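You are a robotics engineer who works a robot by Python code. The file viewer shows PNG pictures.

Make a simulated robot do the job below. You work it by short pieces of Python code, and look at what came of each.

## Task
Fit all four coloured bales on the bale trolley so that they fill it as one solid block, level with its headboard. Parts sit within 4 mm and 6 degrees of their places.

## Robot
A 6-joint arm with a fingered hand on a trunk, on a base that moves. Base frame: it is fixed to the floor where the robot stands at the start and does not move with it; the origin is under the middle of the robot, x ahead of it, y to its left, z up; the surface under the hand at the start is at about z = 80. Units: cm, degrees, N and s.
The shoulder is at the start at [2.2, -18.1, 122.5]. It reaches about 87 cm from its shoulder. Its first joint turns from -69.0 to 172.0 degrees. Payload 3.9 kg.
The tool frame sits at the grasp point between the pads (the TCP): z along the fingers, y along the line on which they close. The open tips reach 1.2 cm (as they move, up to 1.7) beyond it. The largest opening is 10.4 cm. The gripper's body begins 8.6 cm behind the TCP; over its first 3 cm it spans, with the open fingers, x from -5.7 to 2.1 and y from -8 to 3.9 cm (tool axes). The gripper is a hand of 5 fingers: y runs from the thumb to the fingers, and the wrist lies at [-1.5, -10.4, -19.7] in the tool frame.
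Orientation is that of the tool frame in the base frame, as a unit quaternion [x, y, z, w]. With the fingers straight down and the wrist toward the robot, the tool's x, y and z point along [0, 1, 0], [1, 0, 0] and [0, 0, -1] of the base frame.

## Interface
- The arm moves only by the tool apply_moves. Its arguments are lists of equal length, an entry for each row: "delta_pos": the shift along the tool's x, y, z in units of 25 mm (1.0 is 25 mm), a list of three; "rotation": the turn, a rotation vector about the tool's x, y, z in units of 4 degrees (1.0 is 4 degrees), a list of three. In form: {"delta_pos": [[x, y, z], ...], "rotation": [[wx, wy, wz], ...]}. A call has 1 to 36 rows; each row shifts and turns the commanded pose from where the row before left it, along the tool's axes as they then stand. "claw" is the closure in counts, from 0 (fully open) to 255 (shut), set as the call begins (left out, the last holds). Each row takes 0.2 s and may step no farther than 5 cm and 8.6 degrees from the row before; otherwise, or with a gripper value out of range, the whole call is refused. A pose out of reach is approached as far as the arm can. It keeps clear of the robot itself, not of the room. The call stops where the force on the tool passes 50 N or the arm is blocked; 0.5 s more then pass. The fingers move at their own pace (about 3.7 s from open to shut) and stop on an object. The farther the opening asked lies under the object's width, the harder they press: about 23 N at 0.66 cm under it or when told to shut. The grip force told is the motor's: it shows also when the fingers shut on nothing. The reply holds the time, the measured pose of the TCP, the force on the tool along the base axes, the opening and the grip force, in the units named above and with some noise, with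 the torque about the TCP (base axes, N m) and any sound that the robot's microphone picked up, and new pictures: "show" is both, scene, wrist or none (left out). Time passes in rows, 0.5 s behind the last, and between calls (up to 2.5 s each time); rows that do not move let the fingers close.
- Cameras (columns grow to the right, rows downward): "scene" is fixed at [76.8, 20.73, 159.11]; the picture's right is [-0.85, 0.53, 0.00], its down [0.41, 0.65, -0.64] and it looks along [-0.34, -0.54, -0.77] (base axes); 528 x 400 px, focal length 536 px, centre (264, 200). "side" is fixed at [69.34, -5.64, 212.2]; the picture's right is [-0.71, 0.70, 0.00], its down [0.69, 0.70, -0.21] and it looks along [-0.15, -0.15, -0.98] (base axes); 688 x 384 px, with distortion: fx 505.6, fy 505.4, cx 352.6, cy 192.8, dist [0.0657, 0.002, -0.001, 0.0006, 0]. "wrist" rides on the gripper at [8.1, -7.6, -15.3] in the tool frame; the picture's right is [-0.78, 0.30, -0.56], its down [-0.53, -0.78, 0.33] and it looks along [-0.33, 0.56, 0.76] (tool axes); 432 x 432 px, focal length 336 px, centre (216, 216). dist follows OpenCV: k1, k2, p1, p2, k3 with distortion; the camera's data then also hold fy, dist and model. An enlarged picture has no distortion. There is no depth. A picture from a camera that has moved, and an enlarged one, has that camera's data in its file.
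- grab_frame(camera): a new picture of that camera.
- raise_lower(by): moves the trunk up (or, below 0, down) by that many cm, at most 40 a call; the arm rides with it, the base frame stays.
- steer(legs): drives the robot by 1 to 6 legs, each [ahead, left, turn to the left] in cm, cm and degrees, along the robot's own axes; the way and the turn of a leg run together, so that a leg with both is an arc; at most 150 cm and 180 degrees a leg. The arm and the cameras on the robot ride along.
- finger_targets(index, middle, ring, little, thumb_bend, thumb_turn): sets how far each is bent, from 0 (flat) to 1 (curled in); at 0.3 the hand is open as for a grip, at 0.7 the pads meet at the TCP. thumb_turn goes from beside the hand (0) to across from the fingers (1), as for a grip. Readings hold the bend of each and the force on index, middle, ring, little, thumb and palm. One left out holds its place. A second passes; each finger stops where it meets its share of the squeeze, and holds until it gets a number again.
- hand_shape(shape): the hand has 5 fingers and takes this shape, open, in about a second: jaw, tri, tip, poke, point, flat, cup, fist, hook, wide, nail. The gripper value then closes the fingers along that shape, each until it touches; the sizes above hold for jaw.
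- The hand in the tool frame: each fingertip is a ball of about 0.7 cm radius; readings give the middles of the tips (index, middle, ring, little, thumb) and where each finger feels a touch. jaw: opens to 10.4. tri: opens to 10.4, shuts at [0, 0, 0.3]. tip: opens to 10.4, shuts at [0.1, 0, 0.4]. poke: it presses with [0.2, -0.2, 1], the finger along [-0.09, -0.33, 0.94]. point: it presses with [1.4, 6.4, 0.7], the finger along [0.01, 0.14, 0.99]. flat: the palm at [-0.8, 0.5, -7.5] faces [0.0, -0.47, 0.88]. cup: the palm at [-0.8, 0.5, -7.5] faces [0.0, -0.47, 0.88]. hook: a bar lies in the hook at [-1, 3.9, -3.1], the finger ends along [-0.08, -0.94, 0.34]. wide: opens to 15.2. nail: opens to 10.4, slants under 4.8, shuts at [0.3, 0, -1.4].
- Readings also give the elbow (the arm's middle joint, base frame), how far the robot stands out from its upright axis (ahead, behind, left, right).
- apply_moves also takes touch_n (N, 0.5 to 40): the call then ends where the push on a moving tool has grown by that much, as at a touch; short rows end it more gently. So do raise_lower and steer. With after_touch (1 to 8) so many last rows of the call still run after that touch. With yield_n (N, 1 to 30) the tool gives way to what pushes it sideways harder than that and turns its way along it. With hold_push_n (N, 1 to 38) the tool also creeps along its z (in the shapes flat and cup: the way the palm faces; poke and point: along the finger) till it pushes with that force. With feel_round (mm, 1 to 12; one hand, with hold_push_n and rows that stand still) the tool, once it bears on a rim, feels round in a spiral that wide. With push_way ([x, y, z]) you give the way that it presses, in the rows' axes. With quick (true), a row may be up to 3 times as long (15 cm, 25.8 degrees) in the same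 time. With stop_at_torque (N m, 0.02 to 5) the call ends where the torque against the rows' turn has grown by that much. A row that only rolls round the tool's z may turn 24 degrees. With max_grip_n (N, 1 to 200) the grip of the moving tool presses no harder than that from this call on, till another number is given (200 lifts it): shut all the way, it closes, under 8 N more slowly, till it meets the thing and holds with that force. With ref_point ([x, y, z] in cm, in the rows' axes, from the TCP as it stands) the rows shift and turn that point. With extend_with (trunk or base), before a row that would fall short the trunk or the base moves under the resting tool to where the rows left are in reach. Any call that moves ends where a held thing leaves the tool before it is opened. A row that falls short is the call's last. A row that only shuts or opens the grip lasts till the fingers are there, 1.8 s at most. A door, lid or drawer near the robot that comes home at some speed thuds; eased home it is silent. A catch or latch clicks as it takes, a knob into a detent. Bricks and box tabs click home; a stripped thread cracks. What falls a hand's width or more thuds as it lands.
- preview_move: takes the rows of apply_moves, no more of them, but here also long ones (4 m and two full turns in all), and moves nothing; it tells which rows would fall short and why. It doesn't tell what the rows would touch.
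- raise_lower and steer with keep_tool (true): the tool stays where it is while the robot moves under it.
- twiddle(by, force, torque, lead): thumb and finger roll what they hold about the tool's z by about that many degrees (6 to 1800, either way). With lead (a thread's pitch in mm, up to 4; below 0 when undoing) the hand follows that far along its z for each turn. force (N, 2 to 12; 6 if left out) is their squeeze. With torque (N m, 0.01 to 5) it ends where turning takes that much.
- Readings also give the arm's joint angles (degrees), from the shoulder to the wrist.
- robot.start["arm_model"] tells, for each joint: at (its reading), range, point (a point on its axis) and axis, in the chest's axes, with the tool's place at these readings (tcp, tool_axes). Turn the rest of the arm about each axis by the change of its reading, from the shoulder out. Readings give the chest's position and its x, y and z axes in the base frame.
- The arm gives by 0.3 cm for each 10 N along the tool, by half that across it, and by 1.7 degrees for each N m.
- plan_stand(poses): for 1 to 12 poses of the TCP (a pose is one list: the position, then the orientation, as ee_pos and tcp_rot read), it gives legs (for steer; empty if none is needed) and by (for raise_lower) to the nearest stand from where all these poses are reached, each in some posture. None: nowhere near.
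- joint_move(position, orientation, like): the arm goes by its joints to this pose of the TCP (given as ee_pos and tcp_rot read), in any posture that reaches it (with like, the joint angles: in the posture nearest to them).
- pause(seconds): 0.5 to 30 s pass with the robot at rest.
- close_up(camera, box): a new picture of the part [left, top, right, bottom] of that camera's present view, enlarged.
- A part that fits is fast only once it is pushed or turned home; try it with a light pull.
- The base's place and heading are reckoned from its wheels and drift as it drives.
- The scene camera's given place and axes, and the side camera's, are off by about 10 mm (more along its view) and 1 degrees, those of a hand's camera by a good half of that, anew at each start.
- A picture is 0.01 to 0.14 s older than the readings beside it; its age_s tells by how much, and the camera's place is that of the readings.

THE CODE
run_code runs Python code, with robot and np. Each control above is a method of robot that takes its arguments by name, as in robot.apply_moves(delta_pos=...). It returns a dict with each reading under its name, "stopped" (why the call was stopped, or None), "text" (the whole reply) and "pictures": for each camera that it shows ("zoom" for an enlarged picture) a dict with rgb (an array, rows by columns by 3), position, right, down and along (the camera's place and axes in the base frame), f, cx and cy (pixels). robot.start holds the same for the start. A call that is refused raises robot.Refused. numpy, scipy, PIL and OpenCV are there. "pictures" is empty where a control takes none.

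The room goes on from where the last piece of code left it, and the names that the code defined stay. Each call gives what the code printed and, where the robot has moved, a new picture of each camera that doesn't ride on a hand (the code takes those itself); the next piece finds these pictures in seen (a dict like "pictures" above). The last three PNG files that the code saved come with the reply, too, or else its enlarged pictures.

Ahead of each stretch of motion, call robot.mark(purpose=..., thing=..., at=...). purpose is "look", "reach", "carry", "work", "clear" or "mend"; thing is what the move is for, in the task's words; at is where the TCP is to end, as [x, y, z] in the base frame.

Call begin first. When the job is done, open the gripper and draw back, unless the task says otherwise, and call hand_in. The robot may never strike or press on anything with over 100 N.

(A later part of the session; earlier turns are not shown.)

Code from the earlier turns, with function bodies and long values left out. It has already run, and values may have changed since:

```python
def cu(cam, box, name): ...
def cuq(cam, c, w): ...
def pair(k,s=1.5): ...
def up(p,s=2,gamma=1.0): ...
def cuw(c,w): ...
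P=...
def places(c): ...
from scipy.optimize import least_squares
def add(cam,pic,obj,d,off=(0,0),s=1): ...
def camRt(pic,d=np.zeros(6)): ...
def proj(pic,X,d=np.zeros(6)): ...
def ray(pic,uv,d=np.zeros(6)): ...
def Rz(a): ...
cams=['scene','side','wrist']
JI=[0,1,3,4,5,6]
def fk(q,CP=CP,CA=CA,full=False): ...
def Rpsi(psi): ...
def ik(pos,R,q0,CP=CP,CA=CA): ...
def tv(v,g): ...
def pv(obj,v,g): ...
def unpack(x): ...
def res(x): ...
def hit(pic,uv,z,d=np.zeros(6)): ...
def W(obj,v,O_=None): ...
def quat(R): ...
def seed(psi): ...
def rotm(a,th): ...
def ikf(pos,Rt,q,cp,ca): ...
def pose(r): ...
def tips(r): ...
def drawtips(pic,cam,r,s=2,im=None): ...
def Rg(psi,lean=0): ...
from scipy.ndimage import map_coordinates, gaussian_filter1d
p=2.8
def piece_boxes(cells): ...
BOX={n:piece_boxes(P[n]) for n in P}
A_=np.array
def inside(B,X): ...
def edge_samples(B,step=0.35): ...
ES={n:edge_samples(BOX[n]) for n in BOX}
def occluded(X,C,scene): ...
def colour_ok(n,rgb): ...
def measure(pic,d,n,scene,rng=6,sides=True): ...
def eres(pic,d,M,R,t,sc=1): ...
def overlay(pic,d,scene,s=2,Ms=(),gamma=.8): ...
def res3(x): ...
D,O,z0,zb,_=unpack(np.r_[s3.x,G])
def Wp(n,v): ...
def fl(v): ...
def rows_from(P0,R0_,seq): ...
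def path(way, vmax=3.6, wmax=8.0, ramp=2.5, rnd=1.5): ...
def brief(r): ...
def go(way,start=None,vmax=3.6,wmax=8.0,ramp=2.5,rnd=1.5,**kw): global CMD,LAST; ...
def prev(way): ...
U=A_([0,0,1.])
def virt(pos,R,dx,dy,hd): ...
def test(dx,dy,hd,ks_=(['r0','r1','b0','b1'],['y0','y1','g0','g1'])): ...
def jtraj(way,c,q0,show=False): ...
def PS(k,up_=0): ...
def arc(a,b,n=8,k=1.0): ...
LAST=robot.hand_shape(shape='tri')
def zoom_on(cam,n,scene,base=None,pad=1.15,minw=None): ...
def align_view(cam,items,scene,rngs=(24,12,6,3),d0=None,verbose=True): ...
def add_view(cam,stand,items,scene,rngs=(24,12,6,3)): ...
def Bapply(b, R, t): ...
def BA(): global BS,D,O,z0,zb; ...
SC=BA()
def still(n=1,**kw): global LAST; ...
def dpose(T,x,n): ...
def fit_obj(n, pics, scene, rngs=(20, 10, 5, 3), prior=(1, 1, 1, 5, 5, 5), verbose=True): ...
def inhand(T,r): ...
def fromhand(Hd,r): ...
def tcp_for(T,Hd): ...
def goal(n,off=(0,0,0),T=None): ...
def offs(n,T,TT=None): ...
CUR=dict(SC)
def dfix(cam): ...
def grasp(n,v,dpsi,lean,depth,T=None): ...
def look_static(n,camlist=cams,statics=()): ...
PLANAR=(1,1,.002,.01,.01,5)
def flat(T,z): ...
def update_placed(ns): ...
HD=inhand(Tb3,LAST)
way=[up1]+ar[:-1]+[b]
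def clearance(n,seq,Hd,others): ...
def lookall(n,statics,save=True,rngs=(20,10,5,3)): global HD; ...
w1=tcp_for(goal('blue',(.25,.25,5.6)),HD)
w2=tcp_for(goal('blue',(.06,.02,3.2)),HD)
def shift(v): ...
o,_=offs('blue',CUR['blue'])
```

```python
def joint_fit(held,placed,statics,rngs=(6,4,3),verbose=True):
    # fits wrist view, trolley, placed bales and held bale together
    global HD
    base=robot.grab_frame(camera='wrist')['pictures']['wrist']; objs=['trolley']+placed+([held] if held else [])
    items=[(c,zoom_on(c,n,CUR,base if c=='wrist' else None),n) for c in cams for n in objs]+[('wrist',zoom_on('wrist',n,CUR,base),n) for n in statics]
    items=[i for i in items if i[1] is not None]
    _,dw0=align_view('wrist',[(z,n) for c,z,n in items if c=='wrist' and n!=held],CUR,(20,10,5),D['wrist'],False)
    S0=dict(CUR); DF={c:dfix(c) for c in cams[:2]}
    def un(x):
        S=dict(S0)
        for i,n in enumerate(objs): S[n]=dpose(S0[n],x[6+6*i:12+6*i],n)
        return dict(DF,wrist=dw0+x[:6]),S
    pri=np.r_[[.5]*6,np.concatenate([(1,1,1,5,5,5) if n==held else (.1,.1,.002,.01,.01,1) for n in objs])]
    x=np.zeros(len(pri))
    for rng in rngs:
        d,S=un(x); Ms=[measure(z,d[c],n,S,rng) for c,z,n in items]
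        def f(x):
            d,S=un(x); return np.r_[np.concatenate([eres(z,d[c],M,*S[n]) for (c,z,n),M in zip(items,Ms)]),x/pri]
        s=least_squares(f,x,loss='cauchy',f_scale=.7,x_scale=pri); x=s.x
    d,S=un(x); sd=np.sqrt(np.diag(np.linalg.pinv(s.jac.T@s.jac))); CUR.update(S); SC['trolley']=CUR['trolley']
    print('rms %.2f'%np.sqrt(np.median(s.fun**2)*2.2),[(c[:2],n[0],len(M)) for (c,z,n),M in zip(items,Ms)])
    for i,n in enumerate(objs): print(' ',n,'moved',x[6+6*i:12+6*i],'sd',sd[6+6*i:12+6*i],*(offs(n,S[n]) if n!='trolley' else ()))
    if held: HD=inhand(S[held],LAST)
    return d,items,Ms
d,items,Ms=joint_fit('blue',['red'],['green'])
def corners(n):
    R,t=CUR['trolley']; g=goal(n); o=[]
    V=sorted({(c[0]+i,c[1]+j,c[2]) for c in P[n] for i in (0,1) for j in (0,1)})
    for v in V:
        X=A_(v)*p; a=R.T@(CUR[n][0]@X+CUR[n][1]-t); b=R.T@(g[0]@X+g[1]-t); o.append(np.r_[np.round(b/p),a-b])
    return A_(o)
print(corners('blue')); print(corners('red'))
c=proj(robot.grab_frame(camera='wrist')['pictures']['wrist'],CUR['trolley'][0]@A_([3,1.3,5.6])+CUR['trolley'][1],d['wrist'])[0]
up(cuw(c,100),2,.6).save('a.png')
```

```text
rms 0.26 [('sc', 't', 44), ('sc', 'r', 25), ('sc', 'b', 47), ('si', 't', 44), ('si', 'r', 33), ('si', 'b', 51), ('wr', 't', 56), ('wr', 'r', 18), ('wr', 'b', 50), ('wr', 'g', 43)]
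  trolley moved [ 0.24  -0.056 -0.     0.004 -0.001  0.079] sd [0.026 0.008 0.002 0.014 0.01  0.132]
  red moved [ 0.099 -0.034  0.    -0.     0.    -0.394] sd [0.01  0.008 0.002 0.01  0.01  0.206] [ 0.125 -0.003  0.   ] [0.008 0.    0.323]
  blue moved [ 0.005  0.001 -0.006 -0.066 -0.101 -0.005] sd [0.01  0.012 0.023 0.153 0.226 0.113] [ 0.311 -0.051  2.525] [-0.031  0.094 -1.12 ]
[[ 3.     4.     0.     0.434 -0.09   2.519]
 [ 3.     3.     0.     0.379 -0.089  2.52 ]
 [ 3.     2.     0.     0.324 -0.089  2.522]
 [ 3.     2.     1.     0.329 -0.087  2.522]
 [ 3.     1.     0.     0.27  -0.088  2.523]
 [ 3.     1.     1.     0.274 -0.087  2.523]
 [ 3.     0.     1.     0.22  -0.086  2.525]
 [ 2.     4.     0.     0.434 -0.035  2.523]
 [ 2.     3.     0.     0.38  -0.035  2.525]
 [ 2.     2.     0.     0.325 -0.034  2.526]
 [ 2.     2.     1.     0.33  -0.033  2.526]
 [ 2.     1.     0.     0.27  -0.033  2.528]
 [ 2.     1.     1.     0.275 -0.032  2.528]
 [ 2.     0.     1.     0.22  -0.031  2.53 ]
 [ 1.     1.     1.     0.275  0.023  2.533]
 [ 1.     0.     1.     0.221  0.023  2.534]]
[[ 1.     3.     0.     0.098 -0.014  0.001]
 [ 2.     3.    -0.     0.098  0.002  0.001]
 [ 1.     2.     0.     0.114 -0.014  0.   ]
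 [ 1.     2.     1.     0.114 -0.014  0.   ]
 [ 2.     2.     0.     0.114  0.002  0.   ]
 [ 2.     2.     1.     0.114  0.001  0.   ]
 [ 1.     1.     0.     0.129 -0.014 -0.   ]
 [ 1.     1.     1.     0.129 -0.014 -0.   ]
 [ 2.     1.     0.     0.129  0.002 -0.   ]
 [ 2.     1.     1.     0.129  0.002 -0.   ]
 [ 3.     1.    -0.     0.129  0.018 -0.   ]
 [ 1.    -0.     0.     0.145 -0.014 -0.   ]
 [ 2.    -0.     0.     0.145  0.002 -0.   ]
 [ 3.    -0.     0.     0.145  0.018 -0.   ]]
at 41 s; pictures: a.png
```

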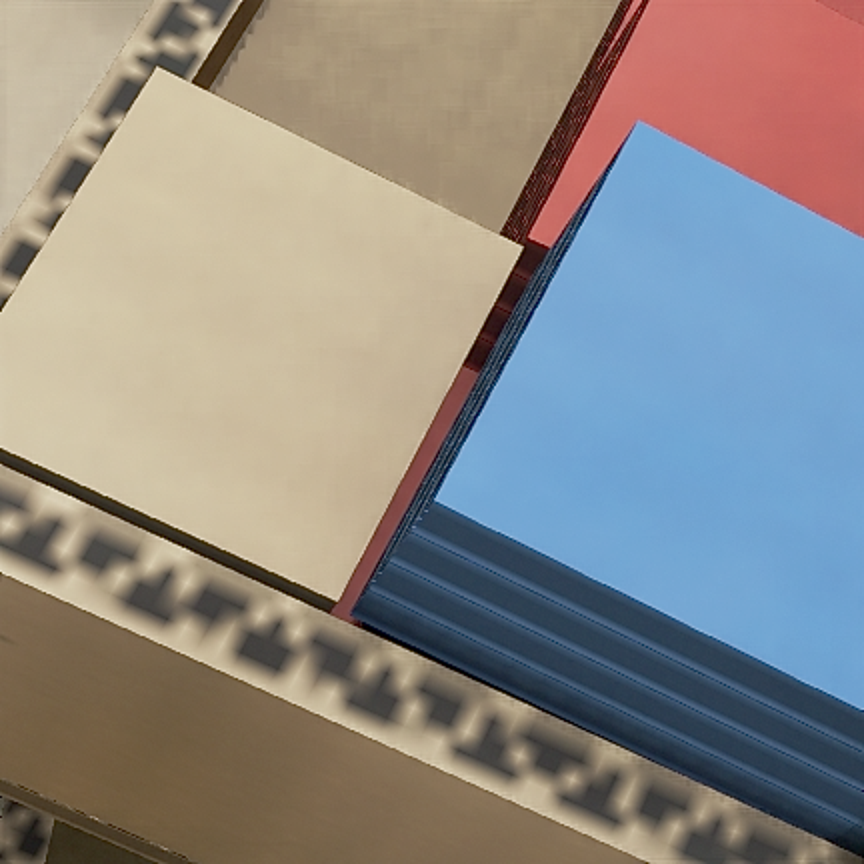

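```python
import inspect
def measure(pic,d,n,scene,rng=6,sides=True):
    R,t=scene[n]; S=ES[n]; Rc,C=camRt(pic,d)
    X=S[:,:3]@R.T+t; V=C-X; V/=np.linalg.norm(V,axis=1)[:,None]
    va=np.sum(S[:,6:9]@R.T*V,1); vb=np.sum(S[:,9:12]@R.T*V,1); top=S[:,11]>.5
    sil=(va*vb<0); post=(n=='trolley')&top&(S[:,2]>5)&(S[:,1]>0)
    if n=='trolley': ok=(top&(va>.09))|(post&(rng<9))
    else: ok=(top&((va<0)|(va>.06)))|(sides&~top&sil&(np.maximum(va,vb)>.15))
    ok&=~occluded(X,C,scene)&((X-C)@Rc[:,2]>2)
    u=proj(pic,X,d); H_,W_=pic['rgb'].shape[:2]; m=rng+6
    ok&=(u[:,0]>m)&(u[:,0]<W_-m)&(u[:,1]>m)&(u[:,1]<H_-m)
    du=proj(pic,X+.1*S[:,3:6]@R.T,d)-u; du/=np.linalg.norm(du,axis=1)[:,None]+1e-9
    inn=np.where((top|(vb>va))[:,None],-S[:,6:9],-S[:,9:12])
    nn=np.c_[-du[:,1],du[:,0]]; nn*=-np.sign(np.sum(nn*(proj(pic,X+.1*inn@R.T,d)-u),1))[:,None]
    img=pic['rgb'].astype(float); ss=np.arange(-rng-4,rng+4.01,.5); out=[]
    for i in np.where(ok)[0]:
        pts=u[i]+ss[:,None,None]*nn[i]+np.arange(-2,3)[None,:,None]*du[i]-.5
        pr=np.stack([map_coordinates(img[...,k],[pts[...,1],pts[...,0]],order=1).mean(1) for k in range(3)],1)
        gr=gaussian_filter1d(pr,1.5,axis=0,order=1)*2; g=np.linalg.norm(gr,axis=1); lum=gr.sum(1)
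        if (top[i] and va[i]>0) or post[i]: g=g*(lum<0)
        if not top[i]: g=g*(lum>0)
        cok=colour_ok(n,pr); j=np.arange(8,len(ss)-8)
        if post[i]: good=cok[j-4]
        elif n=='trolley': good=cok[j-4]&cok[j+5]
        elif top[i]: good=cok[j-5]&(pr[j-5].max(1)>70)
        else: good=cok[j-5]&~cok[j+6]
        pk=good&(g[j]>=g[j-1])&(g[j]>=g[j+1])&(g[j]>(7 if post[i] else 12))
        if not pk.any(): continue
        k=j[pk][np.argmax(g[j][pk])]; den=g[k-1]-2*g[k]+g[k+1]
        s_=ss[k]+(.25*(g[k-1]-g[k+1])/den if den<0 else 0)
        out.append(np.r_[S[i,:3],u[i]+s_*nn[i],nn[i]])
    return np.array(out).reshape(-1,7)
CUR['trolley']=dpose(CUR['trolley'],A_([-.2,.047,0,0,0,0]),'trolley'); CUR['red']=dpose(CUR['red'],A_([-.06,.02,0,0,0,.2]),'red')
d,items,Ms=joint_fit('blue',['red'],['green'])
print(corners('blue')[[0,2,6,7,14,15]])
for (c,z,n),M in zip(items,Ms):
    if n=='red': overlay(z,d[c],CUR,2,[M,measure(z,d[c],'trolley',CUR,3)]).save(f'{c}.png')
```

```text
rms 0.24 [('sc', 't', 63), ('sc', 'r', 25), ('sc', 'b', 47), ('si', 't', 65), ('si', 'r', 33), ('si', 'b', 50), ('wr', 't', 63), ('wr', 'r', 18), ('wr', 'b', 48), ('wr', 'g', 43)]
  trolley moved [-0.021  0.002 -0.     0.003 -0.001 -0.005] sd [0.01  0.007 0.002 0.014 0.01  0.143]
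  red moved [ 0.06  -0.021  0.    -0.     0.    -0.189] sd [0.01  0.007 0.002 0.01  0.01  0.208] [-0.101 -0.003  0.   ] [0.012 0.    0.339]
  blue moved [-0.     0.001 -0.001 -0.006 -0.016 -0.006] sd [0.01  0.012 0.023 0.151 0.224 0.112] [ 0.085 -0.052  2.525] [-0.025  0.111 -1.121]
[[ 3.     4.    -0.     0.207 -0.091  2.518]
 [ 3.     2.    -0.     0.097 -0.09   2.521]
 [ 3.    -0.     1.    -0.007 -0.087  2.523]
 [ 2.     4.    -0.     0.207 -0.036  2.523]
 [ 1.     1.     1.     0.049  0.022  2.533]
 [ 1.    -0.     1.    -0.006  0.022  2.534]]
at 41 s; pictures: scene.png, side.png, wrist.png
```

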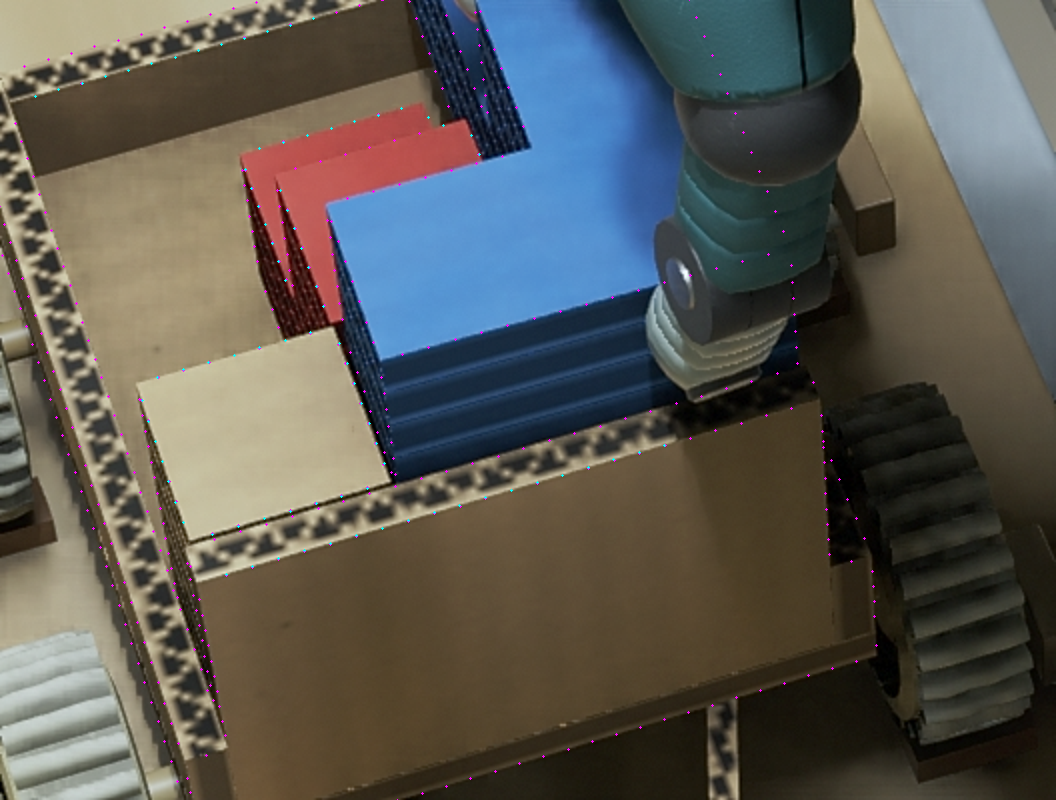

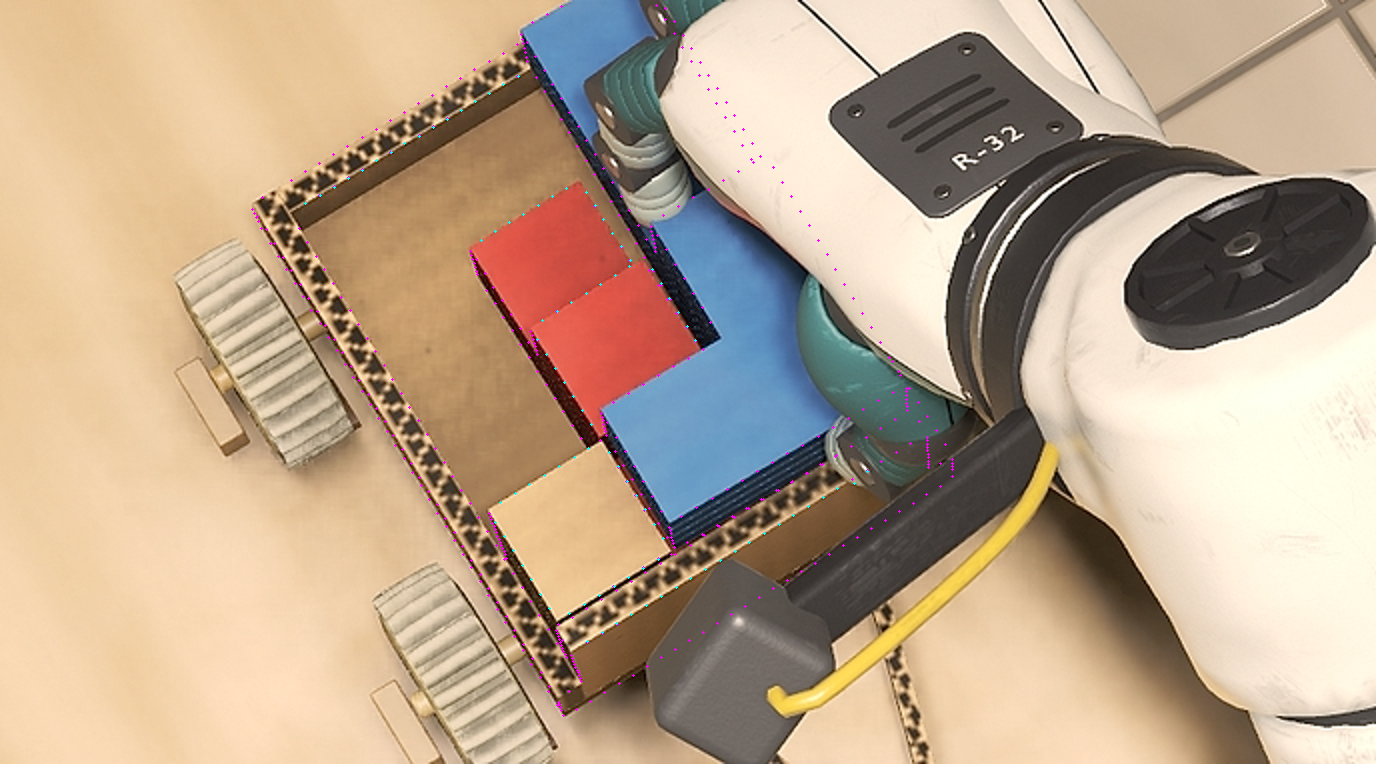

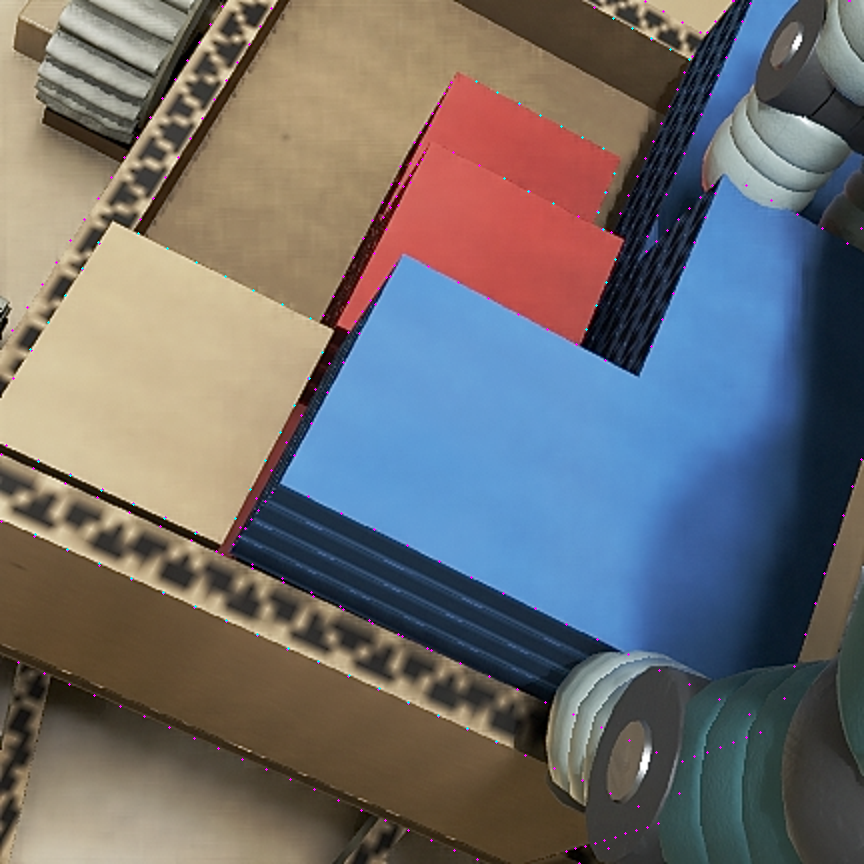

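```python
go([tcp_for(goal('blue',(-.03,0,2.05)),HD)],vmax=.2,wmax=.5,ramp=1,touch_n=4)
CUR['blue']=fromhand(HD,LAST)
def track(n):
    pics=[(zoom_on(c,n,CUR),dfix(c)) for c in cams[:2]]; CUR[n],_=fit_obj(n,pics,CUR,(14,8,4),(.3,.3,.3,1,1,2),False)
track('blue'); d,items,Ms=joint_fit('blue',['red'],['green']); print(corners('blue')[[0,2,6,7,14,15]])
```

```text
t 41.8 pos [ 52.37 -27.92  92.92] psi -101.34 z-axis [ 0.146 -0.042 -0.988] stopped None
  F [0.6, 0.2, -1.1] gap 4.89 grip 9.8 ff [4.6, 5.6, 0.0, 0.1, 10.1, 0.0] bend [0.51, 0.51, 1.0, 1.0, 0.51, 1.0]
  tips [[0.87, 3.18, 0.44], [-0.96, 3.23, 0.36], [-2.48, -0.51, -6.43], [-3.71, -0.58, -7.11], [0.02, -3.35, 0.37]] q [13.7, -3.4, 0.0, 95.5, -43.8, -104.6, 91.6] chest [7.16, 4.25, 132.69]
   ['touch: [[0.87, 2.69, 0.36], [-0.91, 2.68, 0.37], -, -, [0.03, -2.71, 0.28]]', "joints allow a turn about the tool's z of: [10.0, -210.0]"]
  rows 4 err [-0.068 -0.015 -0.035] [ 0.172  0.001 -0.184]
rms 0.25 [('sc', 't', 61), ('sc', 'r', 28), ('sc', 'b', 48), ('si', 't', 64), ('si', 'r', 33), ('si', 'b', 53), ('wr', 't', 61), ('wr', 'r', 21), ('wr', 'b', 45), ('wr', 'g', 43)]
  trolley moved [-0.     0.005  0.     0.003 -0.001 -0.021] sd [0.01  0.007 0.002 0.012 0.01  0.133]
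  red moved [-0.     0.004  0.    -0.    -0.    -0.035] sd [0.009 0.007 0.002 0.01  0.01  0.206] [-0.101 -0.001  0.   ] [0.015 0.    0.325]
  blue moved [-0.003 -0.001 -0.     0.096  0.107  0.047] sd [0.01  0.012 0.022 0.137 0.229 0.109] [ 0.01  -0.008  2.071] [-0.089 -0.179  1.078]
[[ 3.     4.     0.    -0.104  0.022  2.066]
 [ 3.     2.     0.     0.001  0.023  2.075]
 [ 3.     0.     1.     0.098  0.028  2.084]
 [ 2.     4.     0.    -0.104 -0.031  2.058]
 [ 1.     1.     1.     0.046 -0.078  2.062]
 [ 1.    -0.     1.     0.099 -0.077  2.067]]
at 42 s; pictures: scene, side, 265_zoom.png, 266_zoom.png, 267_zoom.png
```

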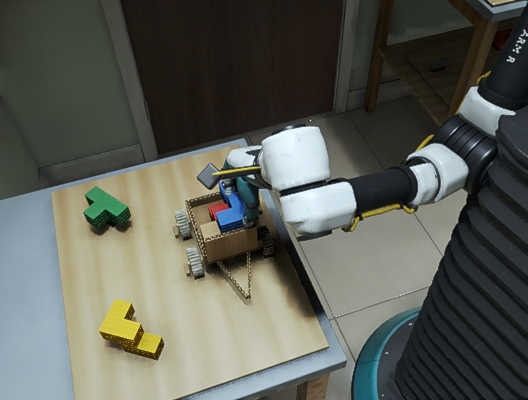

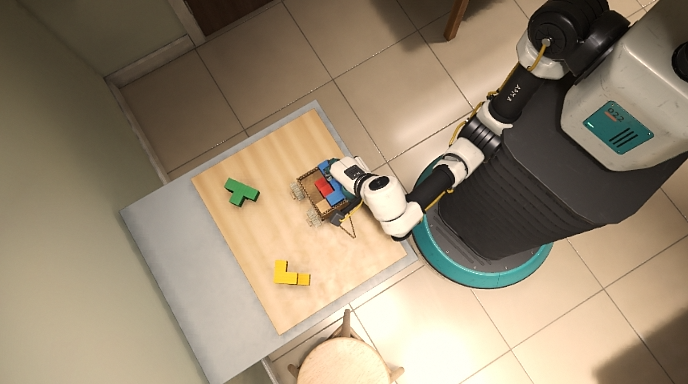

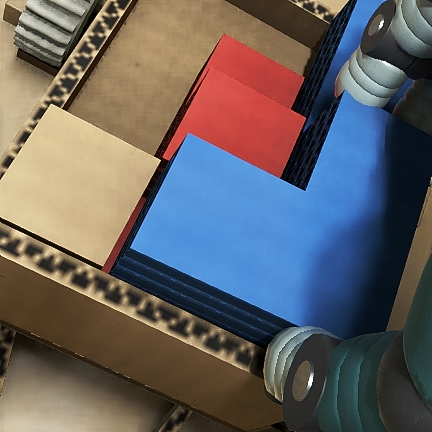

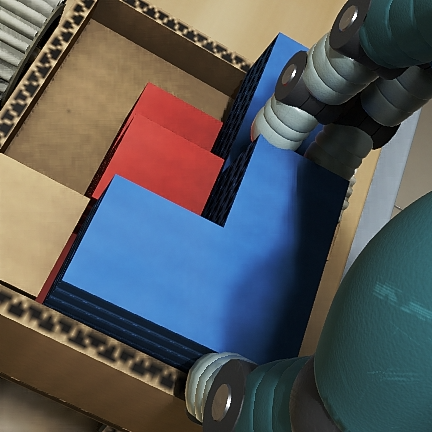

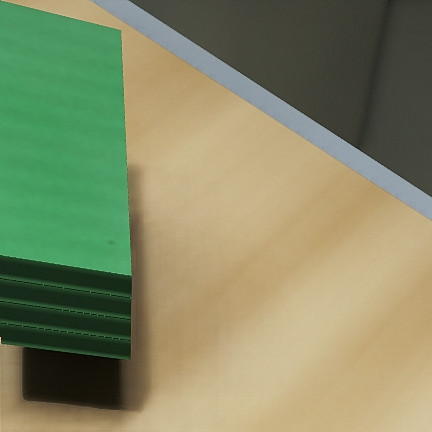

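```python
gT=dpose(goal('blue',(-.02,0,1.38)),A_([0,0,0,0,0,.35]),'blue')
go([tcp_for(gT,HD)],vmax=.2,wmax=.5,ramp=1,touch_n=4)
CUR['blue']=fromhand(HD,LAST)
track('blue'); d,items,Ms=joint_fit('blue',['red'],['green']); print(corners('blue')[[0,2,6,7,14,15]])
up(items[2][1]).save('a.png')
```

```text
t 43.2 pos [ 52.4  -27.97  92.22] psi -101.80 z-axis [ 0.146 -0.043 -0.988] stopped None
  F [-0.3, 0.3, 0.1] gap 4.89 grip 9.8 ff [4.6, 5.5, 0.1, 0.1, 10.1, 0.0] bend [0.51, 0.51, 1.0, 1.0, 0.51, 1.0]
  tips [[0.87, 3.18, 0.44], [-0.96, 3.23, 0.36], [-2.48, -0.51, -6.43], [-3.71, -0.58, -7.11], [0.02, -3.35, 0.37]] q [13.5, -3.4, 0.0, 94.4, -43.6, -103.9, 92.9] chest [7.16, 4.26, 132.69]
   ['touch: [[0.95, 2.66, 0.38], [-0.89, 2.75, 0.37], -, -, [0.07, -2.8, 0.34]]', "joints allow a turn about the tool's z of: [20.0, -210.0]"]
  rows 5 err [-0.014 -0.04  -0.005] [0.161 0.148 0.274]
rms 0.19 [('sc', 't', 65), ('sc', 'r', 28), ('sc', 'b', 46), ('si', 't', 63), ('si', 'r', 34), ('si', 'b', 50), ('wr', 't', 61), ('wr', 'r', 22), ('wr', 'b', 41), ('wr', 'g', 37)]
  trolley moved [-0.001 -0.006 -0.     0.003 -0.001  0.04 ] sd [0.01  0.007 0.002 0.012 0.01  0.137]
  red moved [-0.    -0.003  0.    -0.     0.     0.022] sd [0.008 0.007 0.002 0.01  0.01  0.199] [-0.102 -0.004  0.   ] [0.018 0.    0.307]
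  blue moved [-0.003  0.008 -0.002  0.101  0.064  0.019] sd [0.011 0.014 0.024 0.174 0.243 0.112] [-0.018 -0.006  1.305] [-0.047 -0.133  0.432]
[[ 3.     4.     0.    -0.061  0.005  1.304]
 [ 3.     2.     0.    -0.018  0.005  1.309]
 [ 3.    -0.     1.     0.017  0.008  1.314]
 [ 2.     4.    -0.    -0.061 -0.016  1.298]
 [ 1.     1.     1.    -0.004 -0.035  1.298]
 [ 1.    -0.     1.     0.017 -0.034  1.301]]
at 43 s; pictures: scene, side, a.png
```

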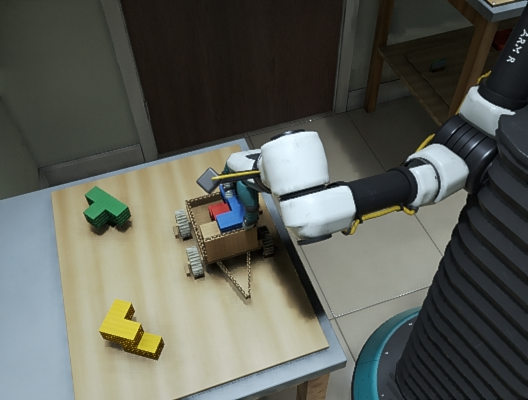

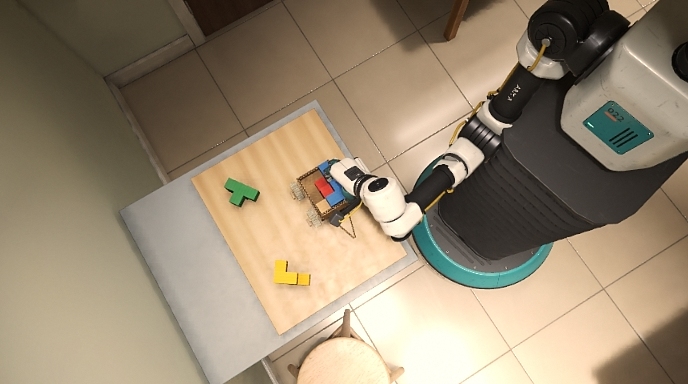

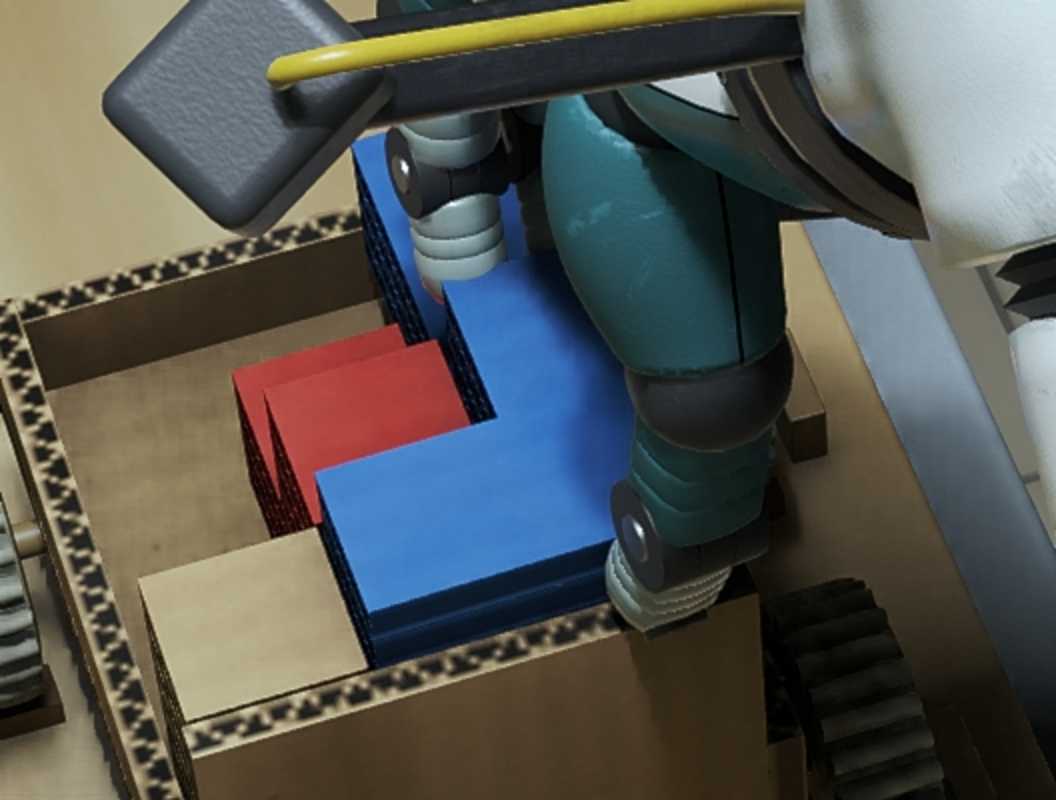

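```python
robot.mark(purpose='clear',thing='blue bale',at=fl(pose(LAST)[0]+3*U))
still(1,claw=103)
CUR['blue']=goal('blue')
d,items,Ms=joint_fit('blue',['red'],['green'],(10,6,4,3)); print(corners('blue')[[0,2,6,7,14,15]])
overlay(items[0][1],d['scene'],CUR).save('a.png'); overlay(items[6][1],d['wrist'],CUR).save('b.png')
```

```text
t 44.6 pos [ 52.37 -28.02  92.24] psi -101.80 z-axis [ 0.146 -0.043 -0.988] stopped None
  F [0.1, 0.5, 0.8] gap 6.33 grip 0.1 ff [0.0, 0.1, 0.0, 0.0, 0.0, 0.1] bend [0.46, 0.46, 0.96, 0.97, 0.46, 1.0]
  tips [[0.95, 3.79, 0.36], [-0.92, 3.83, 0.38], [-2.49, -0.74, -5.63], [-3.7, -0.68, -6.35], [0.04, -3.91, 0.33]] q [13.4, -3.3, 0.0, 94.5, -43.5, -103.9, 92.9] chest [7.15, 4.26, 132.69]
   ['mean force: [0.09, 0.05, 0.05]', "joints allow a turn about the tool's z of: [20.0, -210.0]"]
rms 0.21 [('sc', 't', 62), ('sc', 'r', 37), ('sc', 'b', 46), ('si', 't', 64), ('si', 'r', 39), ('si', 'b', 58), ('wr', 't', 61), ('wr', 'r', 25), ('wr', 'b', 48), ('wr', 'g', 37)]
  trolley moved [ 0.004 -0.004 -0.     0.003 -0.001  0.014] sd [0.01  0.007 0.002 0.013 0.01  0.138]
  red moved [-0.007  0.015  0.    -0.001  0.    -0.096] sd [0.009 0.006 0.002 0.01  0.01  0.193] [-0.087 -0.02   0.   ] [0.022 0.    0.198]
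  blue moved [ 0.092  0.034 -0.002  0.028 -0.051  0.432] sd [0.011 0.012 0.021 0.148 0.233 0.106] [-0.076 -0.056 -0.002] [-0.036  0.044  0.418]
[[ 3.     4.     0.    -0.126 -0.044 -0.007]
 [ 3.     2.     0.    -0.085 -0.044 -0.004]
 [ 3.    -0.     1.    -0.042 -0.042 -0.   ]
 [ 2.     4.    -0.    -0.126 -0.064 -0.005]
 [ 1.     1.     1.    -0.063 -0.083  0.002]
 [ 1.    -0.     1.    -0.042 -0.083  0.004]]
at 45 s; pictures: scene, side, a.png, b.png
```

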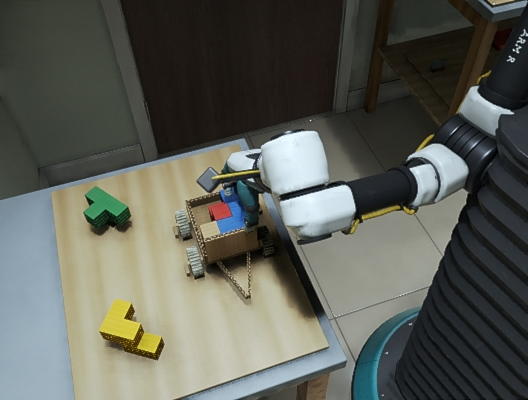

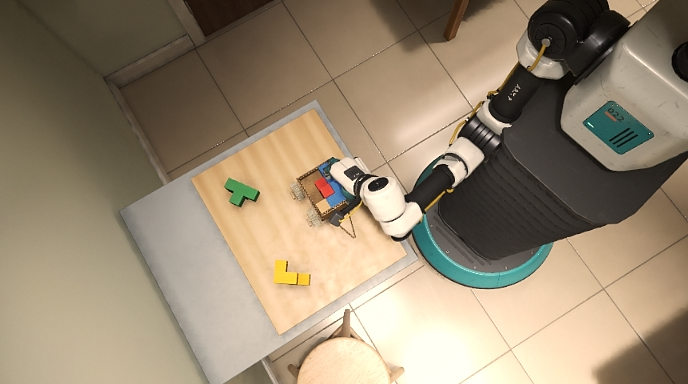

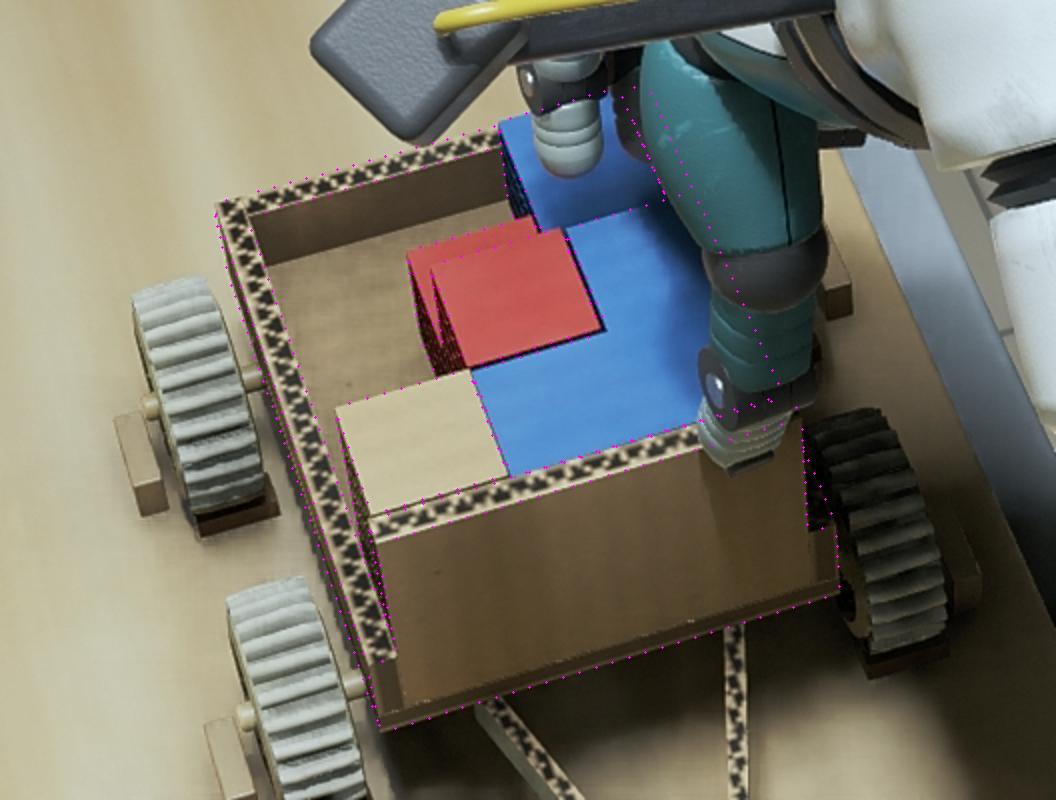

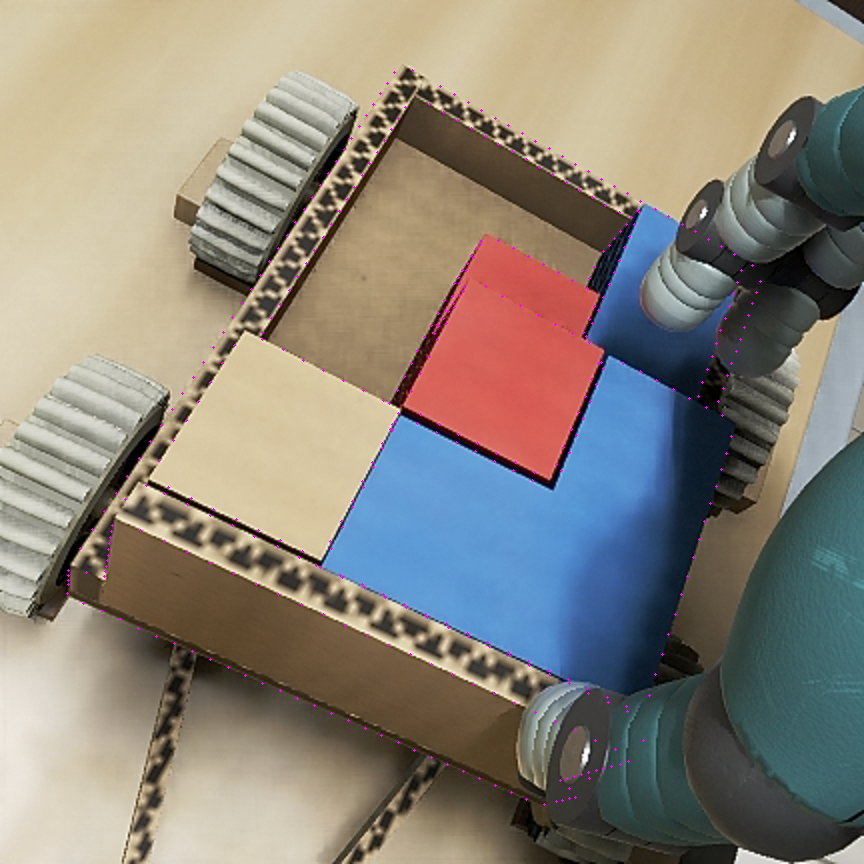

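```python
CP1=A_(LAST['chest position']); CA1=A_(LAST['chest axes']).T; BP=A_([9.9,4.24,0])
g_y=grasp('yellow',(1.5,.5),-90,10,.75); g_g=grasp('green',(1.5,1.5),-180,0,.42)
def hd_of(g,T): return g[1].T@T[0],g[1].T@(T[1]-g[0])
Hy=hd_of(g_y,SC['yellow']); Hg=hd_of(g_g,SC['green'])
def upw(g,z): return (g[0]+z*U,g[1])
y1=tcp_for(goal('yellow'),Hy); g1=tcp_for(goal('green',(0,0,1.3)),Hg)
for c in [(5,-3,0),(6,-3,0),(6,-1,0),(5,-5,0)]:
    print(c)
    way=[upw(g_y,4),g_y,upw(g_y,9)]+arc(upw(g_y,11),upw(y1,6.5),6,.6)+[y1,upw(y1,5),upw(g_g,4),g_g,upw(g_g,10)]+arc(upw(g_g,11),upw(g1,5.5),6,.6)+[g1]
    a=pose(LAST); way=[upw(a,3)]+arc(upw(a,3),virt(*upw(g_y,4),*c),6,.6)[:-1]+[virt(*w,*c) for w in way]
    prev(way)
    Q,e=jtraj([a]+way,(0,0,0),A_(LAST['joint angles'])[JI]); print(Q.min(0).round(0),Q.max(0).round(0),np.abs(np.diff(Q,axis=0)).max().round(0),round(e,2))
```

```text
(5, -3, 0)
every row is in reach
fingertips at the last pose, as now bent (base frame): [[51.9, -26.2, 91.7], [53.6, -26.6, 91.7], [54.2, -31.3, 97.7], [55.4, -31.6, 98.5], [51.1, -33.9, 91.8]]
[   7.   -3.   47.  -43. -111.  -69.] [ 46.  45. 108.  81. -71.  94.] 12.0 0.01
(6, -3, 0)
every row is in reach
fingertips at the last pose, as now bent (base frame): [[50.9, -26.2, 91.7], [52.6, -26.6, 91.7], [53.2, -31.3, 97.7], [54.4, -31.6, 98.5], [50.1, -33.9, 91.9]]
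[   5.   -3.   53.  -43. -111.  -68.] [ 43.  47. 110.  83. -72.  94.] 11.0 0.0
(6, -1, 0)
every row is in reach
fingertips at the last pose, as now bent (base frame): [[50.9, -28.2, 91.7], [52.6, -28.6, 91.7], [53.2, -33.3, 97.7], [54.4, -33.6, 98.5], [50.1, -35.9, 91.9]]
[   5.   -3.   50.  -43. -112.  -71.] [ 44.  49. 110.  85. -71.  95.] 11.0 0.01
(5, -5, 0)
every row is in reach
fingertips at the last pose, as now bent (base frame): [[51.9, -24.2, 91.7], [53.6, -24.6, 91.7], [54.2, -29.3, 97.7], [55.4, -29.6, 98.5], [51.1, -31.9, 91.8]]
[   7.   -3.   50.  -43. -110.  -66.] [ 45.  43. 108.  79. -72.  93.] 11.0 0.01
at 45 s; pictures: scene, side
```

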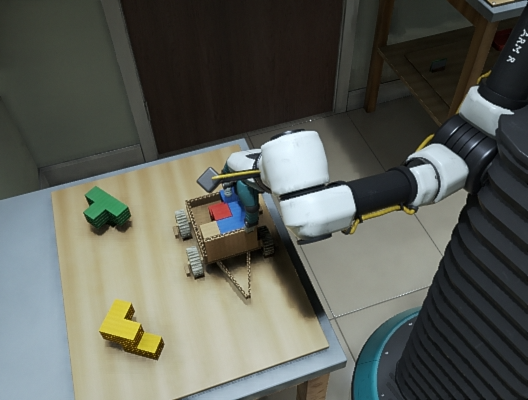

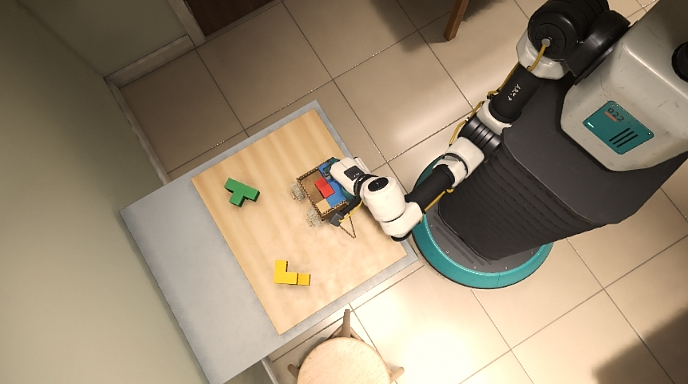

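```python
c=(6,-2,0); a=pose(LAST); hv=virt(*upw(g_y,4),*c)
ar=arc(upw(a,3),(A_([*hv[0][:2],a[0][2]+3]),hv[1]),8,.5)
for i,(t,R) in enumerate(ar):
    if i>=4: t[2]+=(hv[0][2]-t[2])*(i-3)/4
way=[upw(a,2.5)]+ar
def tipclear(seq,others):
    o=[]
    for t,R in seq:
        X=A_(LAST['fingertips'])@R.T+t; m=99
        for k in others:
            Y=(X-CUR[k][1])@CUR[k][0]
            for l,u in BOX[k]: m=min(m,np.linalg.norm(np.maximum(0,np.maximum(l-Y,Y-u)),axis=1).min()-.8)
        o.append(round(float(m),1))
    return o
cl=tipclear(path([a]+way,3,8,rnd=1),['trolley','red','blue','yellow']); print(cl)
if min(cl[2:])>1.0:
    robot.mark(purpose='reach',thing='yellow bale',at=fl(g_y[0]))
    go(way,vmax=3,wmax=8,rnd=1,claw=135)
    LAST=robot.steer(legs=[[6,-2,0]]); brief(LAST); print(LAST['robot x, y, heading'])
    Ty,pics,Ms=look_static('yellow',['wrist'])
    overlay(*pics[0],{'yellow':Ty},2,Ms).save('a.png')
    print('tips in piece frame',(tips(LAST)-Ty[1])@Ty[0])
```

```text
[0.9, 2.4, 2.7, 2.9, 3.1, 3.2, 3.5, 4.2, 4.4, 4.7, 5.0, 5.1, 5.2, 5.4, 5.6, 4.8, 4.3, 3.9, 3.7, 3.6, 3.6, 3.6]
t 49.3 pos [ 69.74 -19.2   90.31] psi 42.04 z-axis [-0.12   0.128 -0.985] stopped None
  F [0.1, -0.5, -0.4] gap 4.93 grip 0.1 ff [0.0, 0.0, 0.1, 0.0, 0.0, 0.0] bend [0.51, 0.51, 0.95, 0.96, 0.51, 1.0]
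  tips [[0.88, 3.25, 0.34], [-0.88, 3.19, 0.49], [-2.51, -0.74, -5.46], [-3.68, -0.83, -6.2], [0.01, -3.3, 0.32]] q [42.4, 11.9, 0.0, 57.0, 42.0, -81.1, -45.2] chest [7.37, 4.06, 132.75]
   ["joints allow a turn about the tool's z of: [130.0, -20.0]"]
  rows 22 err [0.008 0.034 0.003] [-0.085  0.211 -0.17 ]
t 51.1 pos [ 75.74 -21.31  90.23] psi 41.93 z-axis [-0.117  0.124 -0.985] stopped None
  F [0.0, -0.4, -0.1] gap 4.93 grip 0.1 ff [0.0, 0.0, 0.0, 0.0, 0.0, 0.0] bend [0.51, 0.51, 0.95, 0.96, 0.51, 1.0]
  tips [[0.88, 3.25, 0.34], [-0.88, 3.19, 0.49], [-2.51, -0.74, -5.46], [-3.68, -0.83, -6.2], [0.01, -3.3, 0.32]] q [42.2, 11.8, 0.0, 57.4, 41.8, -81.1, -44.9] chest [13.5, 2.1, 132.77]
[16.2, 2.36, 0.0]
yellow [46] rms 0.13 d [-0.046  0.112  0.109  0.052 -0.165  0.158] sd [0.044 0.037 0.055 0.838 0.753 0.344]
tips in piece frame [[ 4.873 -1.886  8.702]
 [ 3.165 -1.81   8.253]
 [ 0.567  2.101 13.861]
 [-0.712  2.197 14.39 ]
 [ 4.061  4.671  8.617]]
at 51 s; pictures: scene, side, a.png
```

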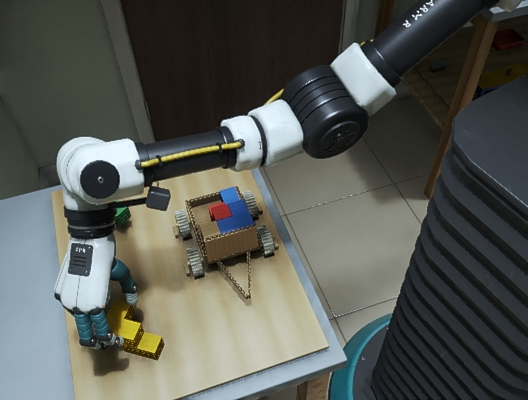

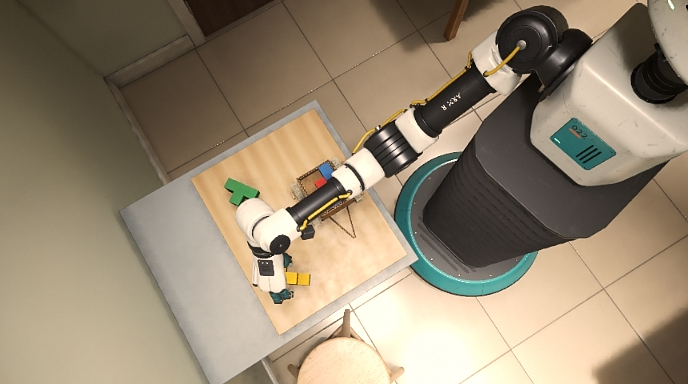

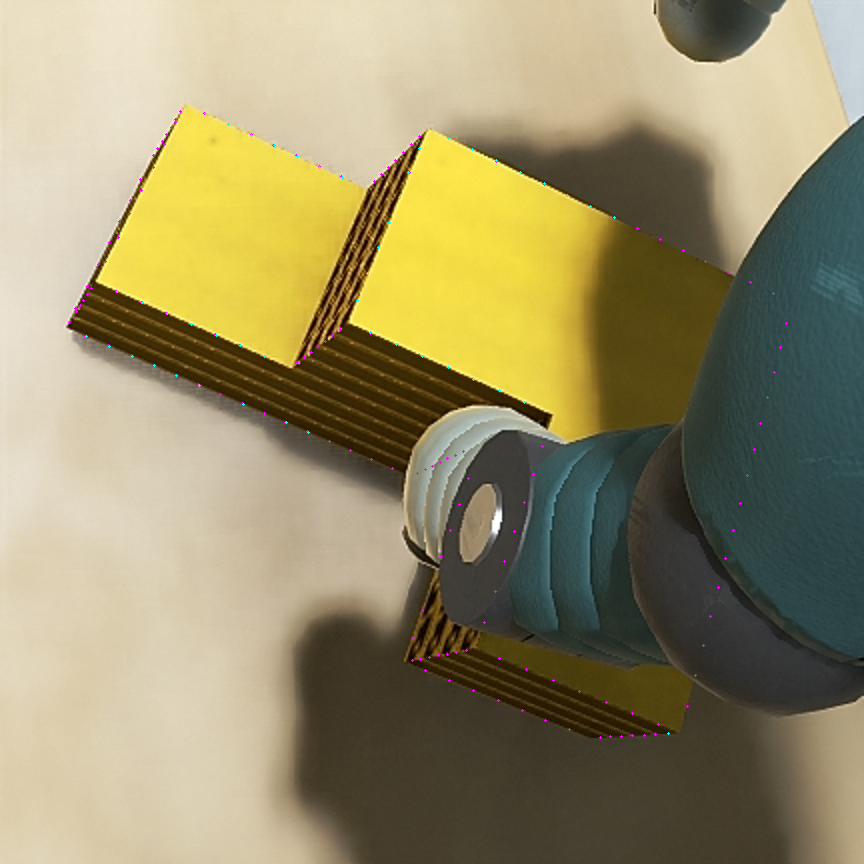

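```python
t,R=pose(LAST); g=(t+SC['yellow'][0]@A_([.16,0,-3.8]),g_y[1])
go([g],vmax=1.5,ramp=1,claw=150)
Ty2,pics,Ms=look_static('yellow',['wrist']); tp=(tips(LAST)-Ty2[1])@Ty2[0]; print(tp)
if LAST['stopped'] is None and abs(tp[4,0]-4.2)<.3 and abs(tp[4,2]-4.85)<.3:
    still(1,claw=255,max_grip_n=10)
    Ty3,pics,Ms=look_static('yellow',['wrist']); HD=inhand(Ty3,LAST); print((tips(LAST)-Ty3[1])@Ty3[0])
    overlay(*pics[0],{'yellow':Ty3},2,Ms).save('a.png')
    a=pose(LAST); b=tcp_for(goal('yellow',(-.2,.3,3.9)),HD)
    top=goal('yellow',(0,0,7.2)); zt=tcp_for(top,HD)[0][2]
    ar=arc((A_([*a[0][:2],zt]),a[1]),(A_([*b[0][:2],zt]),b[1]),10,0.5)
    ar[0][0][2]-=3; ar[1][0][2]-=1; ar[-1][0][2]-=1.5;ar[-2][0][2]-=.5
    way=[upw(a,4)]+ar+[b]
    prev(way+[tcp_for(goal('yellow'),HD)])
    print(clearance('yellow',path([a]+way,3,8),HD,['trolley','red','blue','green']))
```

```text
t 52.4 pos [ 75.6  -21.24  86.42] psi 41.93 z-axis [-0.118  0.127 -0.985] stopped None
  F [0.3, -0.4, 0.8] gap 4.28 grip 0.0 ff [0.0, 0.1, 0.0, 0.1, 0.1, 0.0] bend [0.53, 0.54, 0.95, 0.96, 0.54, 1.0]
  tips [[0.86, 2.93, 0.41], [-0.92, 2.91, 0.44], [-2.51, -0.74, -5.46], [-3.59, -0.8, -6.21], [0.02, -2.84, 0.27]] q [43.3, 11.2, 0.0, 48.6, 42.3, -75.3, -50.0] chest [13.47, 2.12, 132.77]
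   ["joints allow a turn about the tool's z of: [120.0, -10.0]"]
  rows 4 err [-0.033 -0.049 -0.01 ] [-0.141  0.11  -0.278]
yellow [53] rms 0.18 d [-0.042  0.09   0.171 -0.4   -0.549  0.186] sd [0.027 0.016 0.043 0.408 0.417 0.208]
[[ 5.017 -1.511  4.78 ]
 [ 3.273 -1.475  4.422]
 [ 0.651  2.166  9.948]
 [-0.548  2.232 10.486]
 [ 4.212  4.266  4.795]]
t 54.1 pos [ 75.68 -21.21  86.38] psi 41.94 z-axis [-0.12   0.123 -0.985] stopped None
  F [0.9, 0.0, 0.4] gap 2.2 grip 9.5 ff [5.0, 4.7, 0.0, 0.0, 9.7, 0.0] bend [0.62, 0.62, 0.99, 1.0, 0.61, 1.0]
  tips [[0.92, 1.84, 0.38], [-0.93, 1.72, 0.38], [-2.5, -0.63, -6.12], [-3.61, -0.84, -6.76], [-0.03, -1.97, 0.27]] q [43.2, 11.1, 0.0, 48.7, 42.2, -75.2, -49.9] chest [13.47, 2.13, 132.77]
   ['mean force: [-0.13, 0.04, 0.02]', 'touch: [[0.93, 1.3, 0.35], [-0.9, 1.28, 0.38], -, -, [-0.02, -1.41, 0.29]]', "joints allow a turn about the tool's z of: [120.0, -10.0]"]
yellow [44] rms 0.15 d [-0.136  0.006  0.058 -0.4   -1.082 -0.498] sd [0.036 0.022 0.046 0.577 0.574 0.233]
[[ 5.067 -0.623  4.88 ]
 [ 3.25  -0.506  4.532]
 [ 0.47   1.734 10.655]
 [-0.742  1.932 11.077]
 [ 4.097  3.183  4.869]]
every row is in reach
fingertips at the last pose, as now bent (base frame): [[54.0, -37.6, 90.2], [52.2, -37.2, 89.8], [50.0, -34.3, 95.9], [48.8, -34.0, 96.3], [53.9, -33.7, 90.2]]
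[12.8, 12.8, 12.6, 12.0, 11.3, 10.6, 9.9, 9.2, 8.4, 7.5, 6.6, 5.7, 5.0, 4.6, 4.3, 3.5, 3.3, 3.1, 2.3, 2.3, 2.7, 1.9, 1.1]
at 54 s; pictures: scene, side, a.png
```

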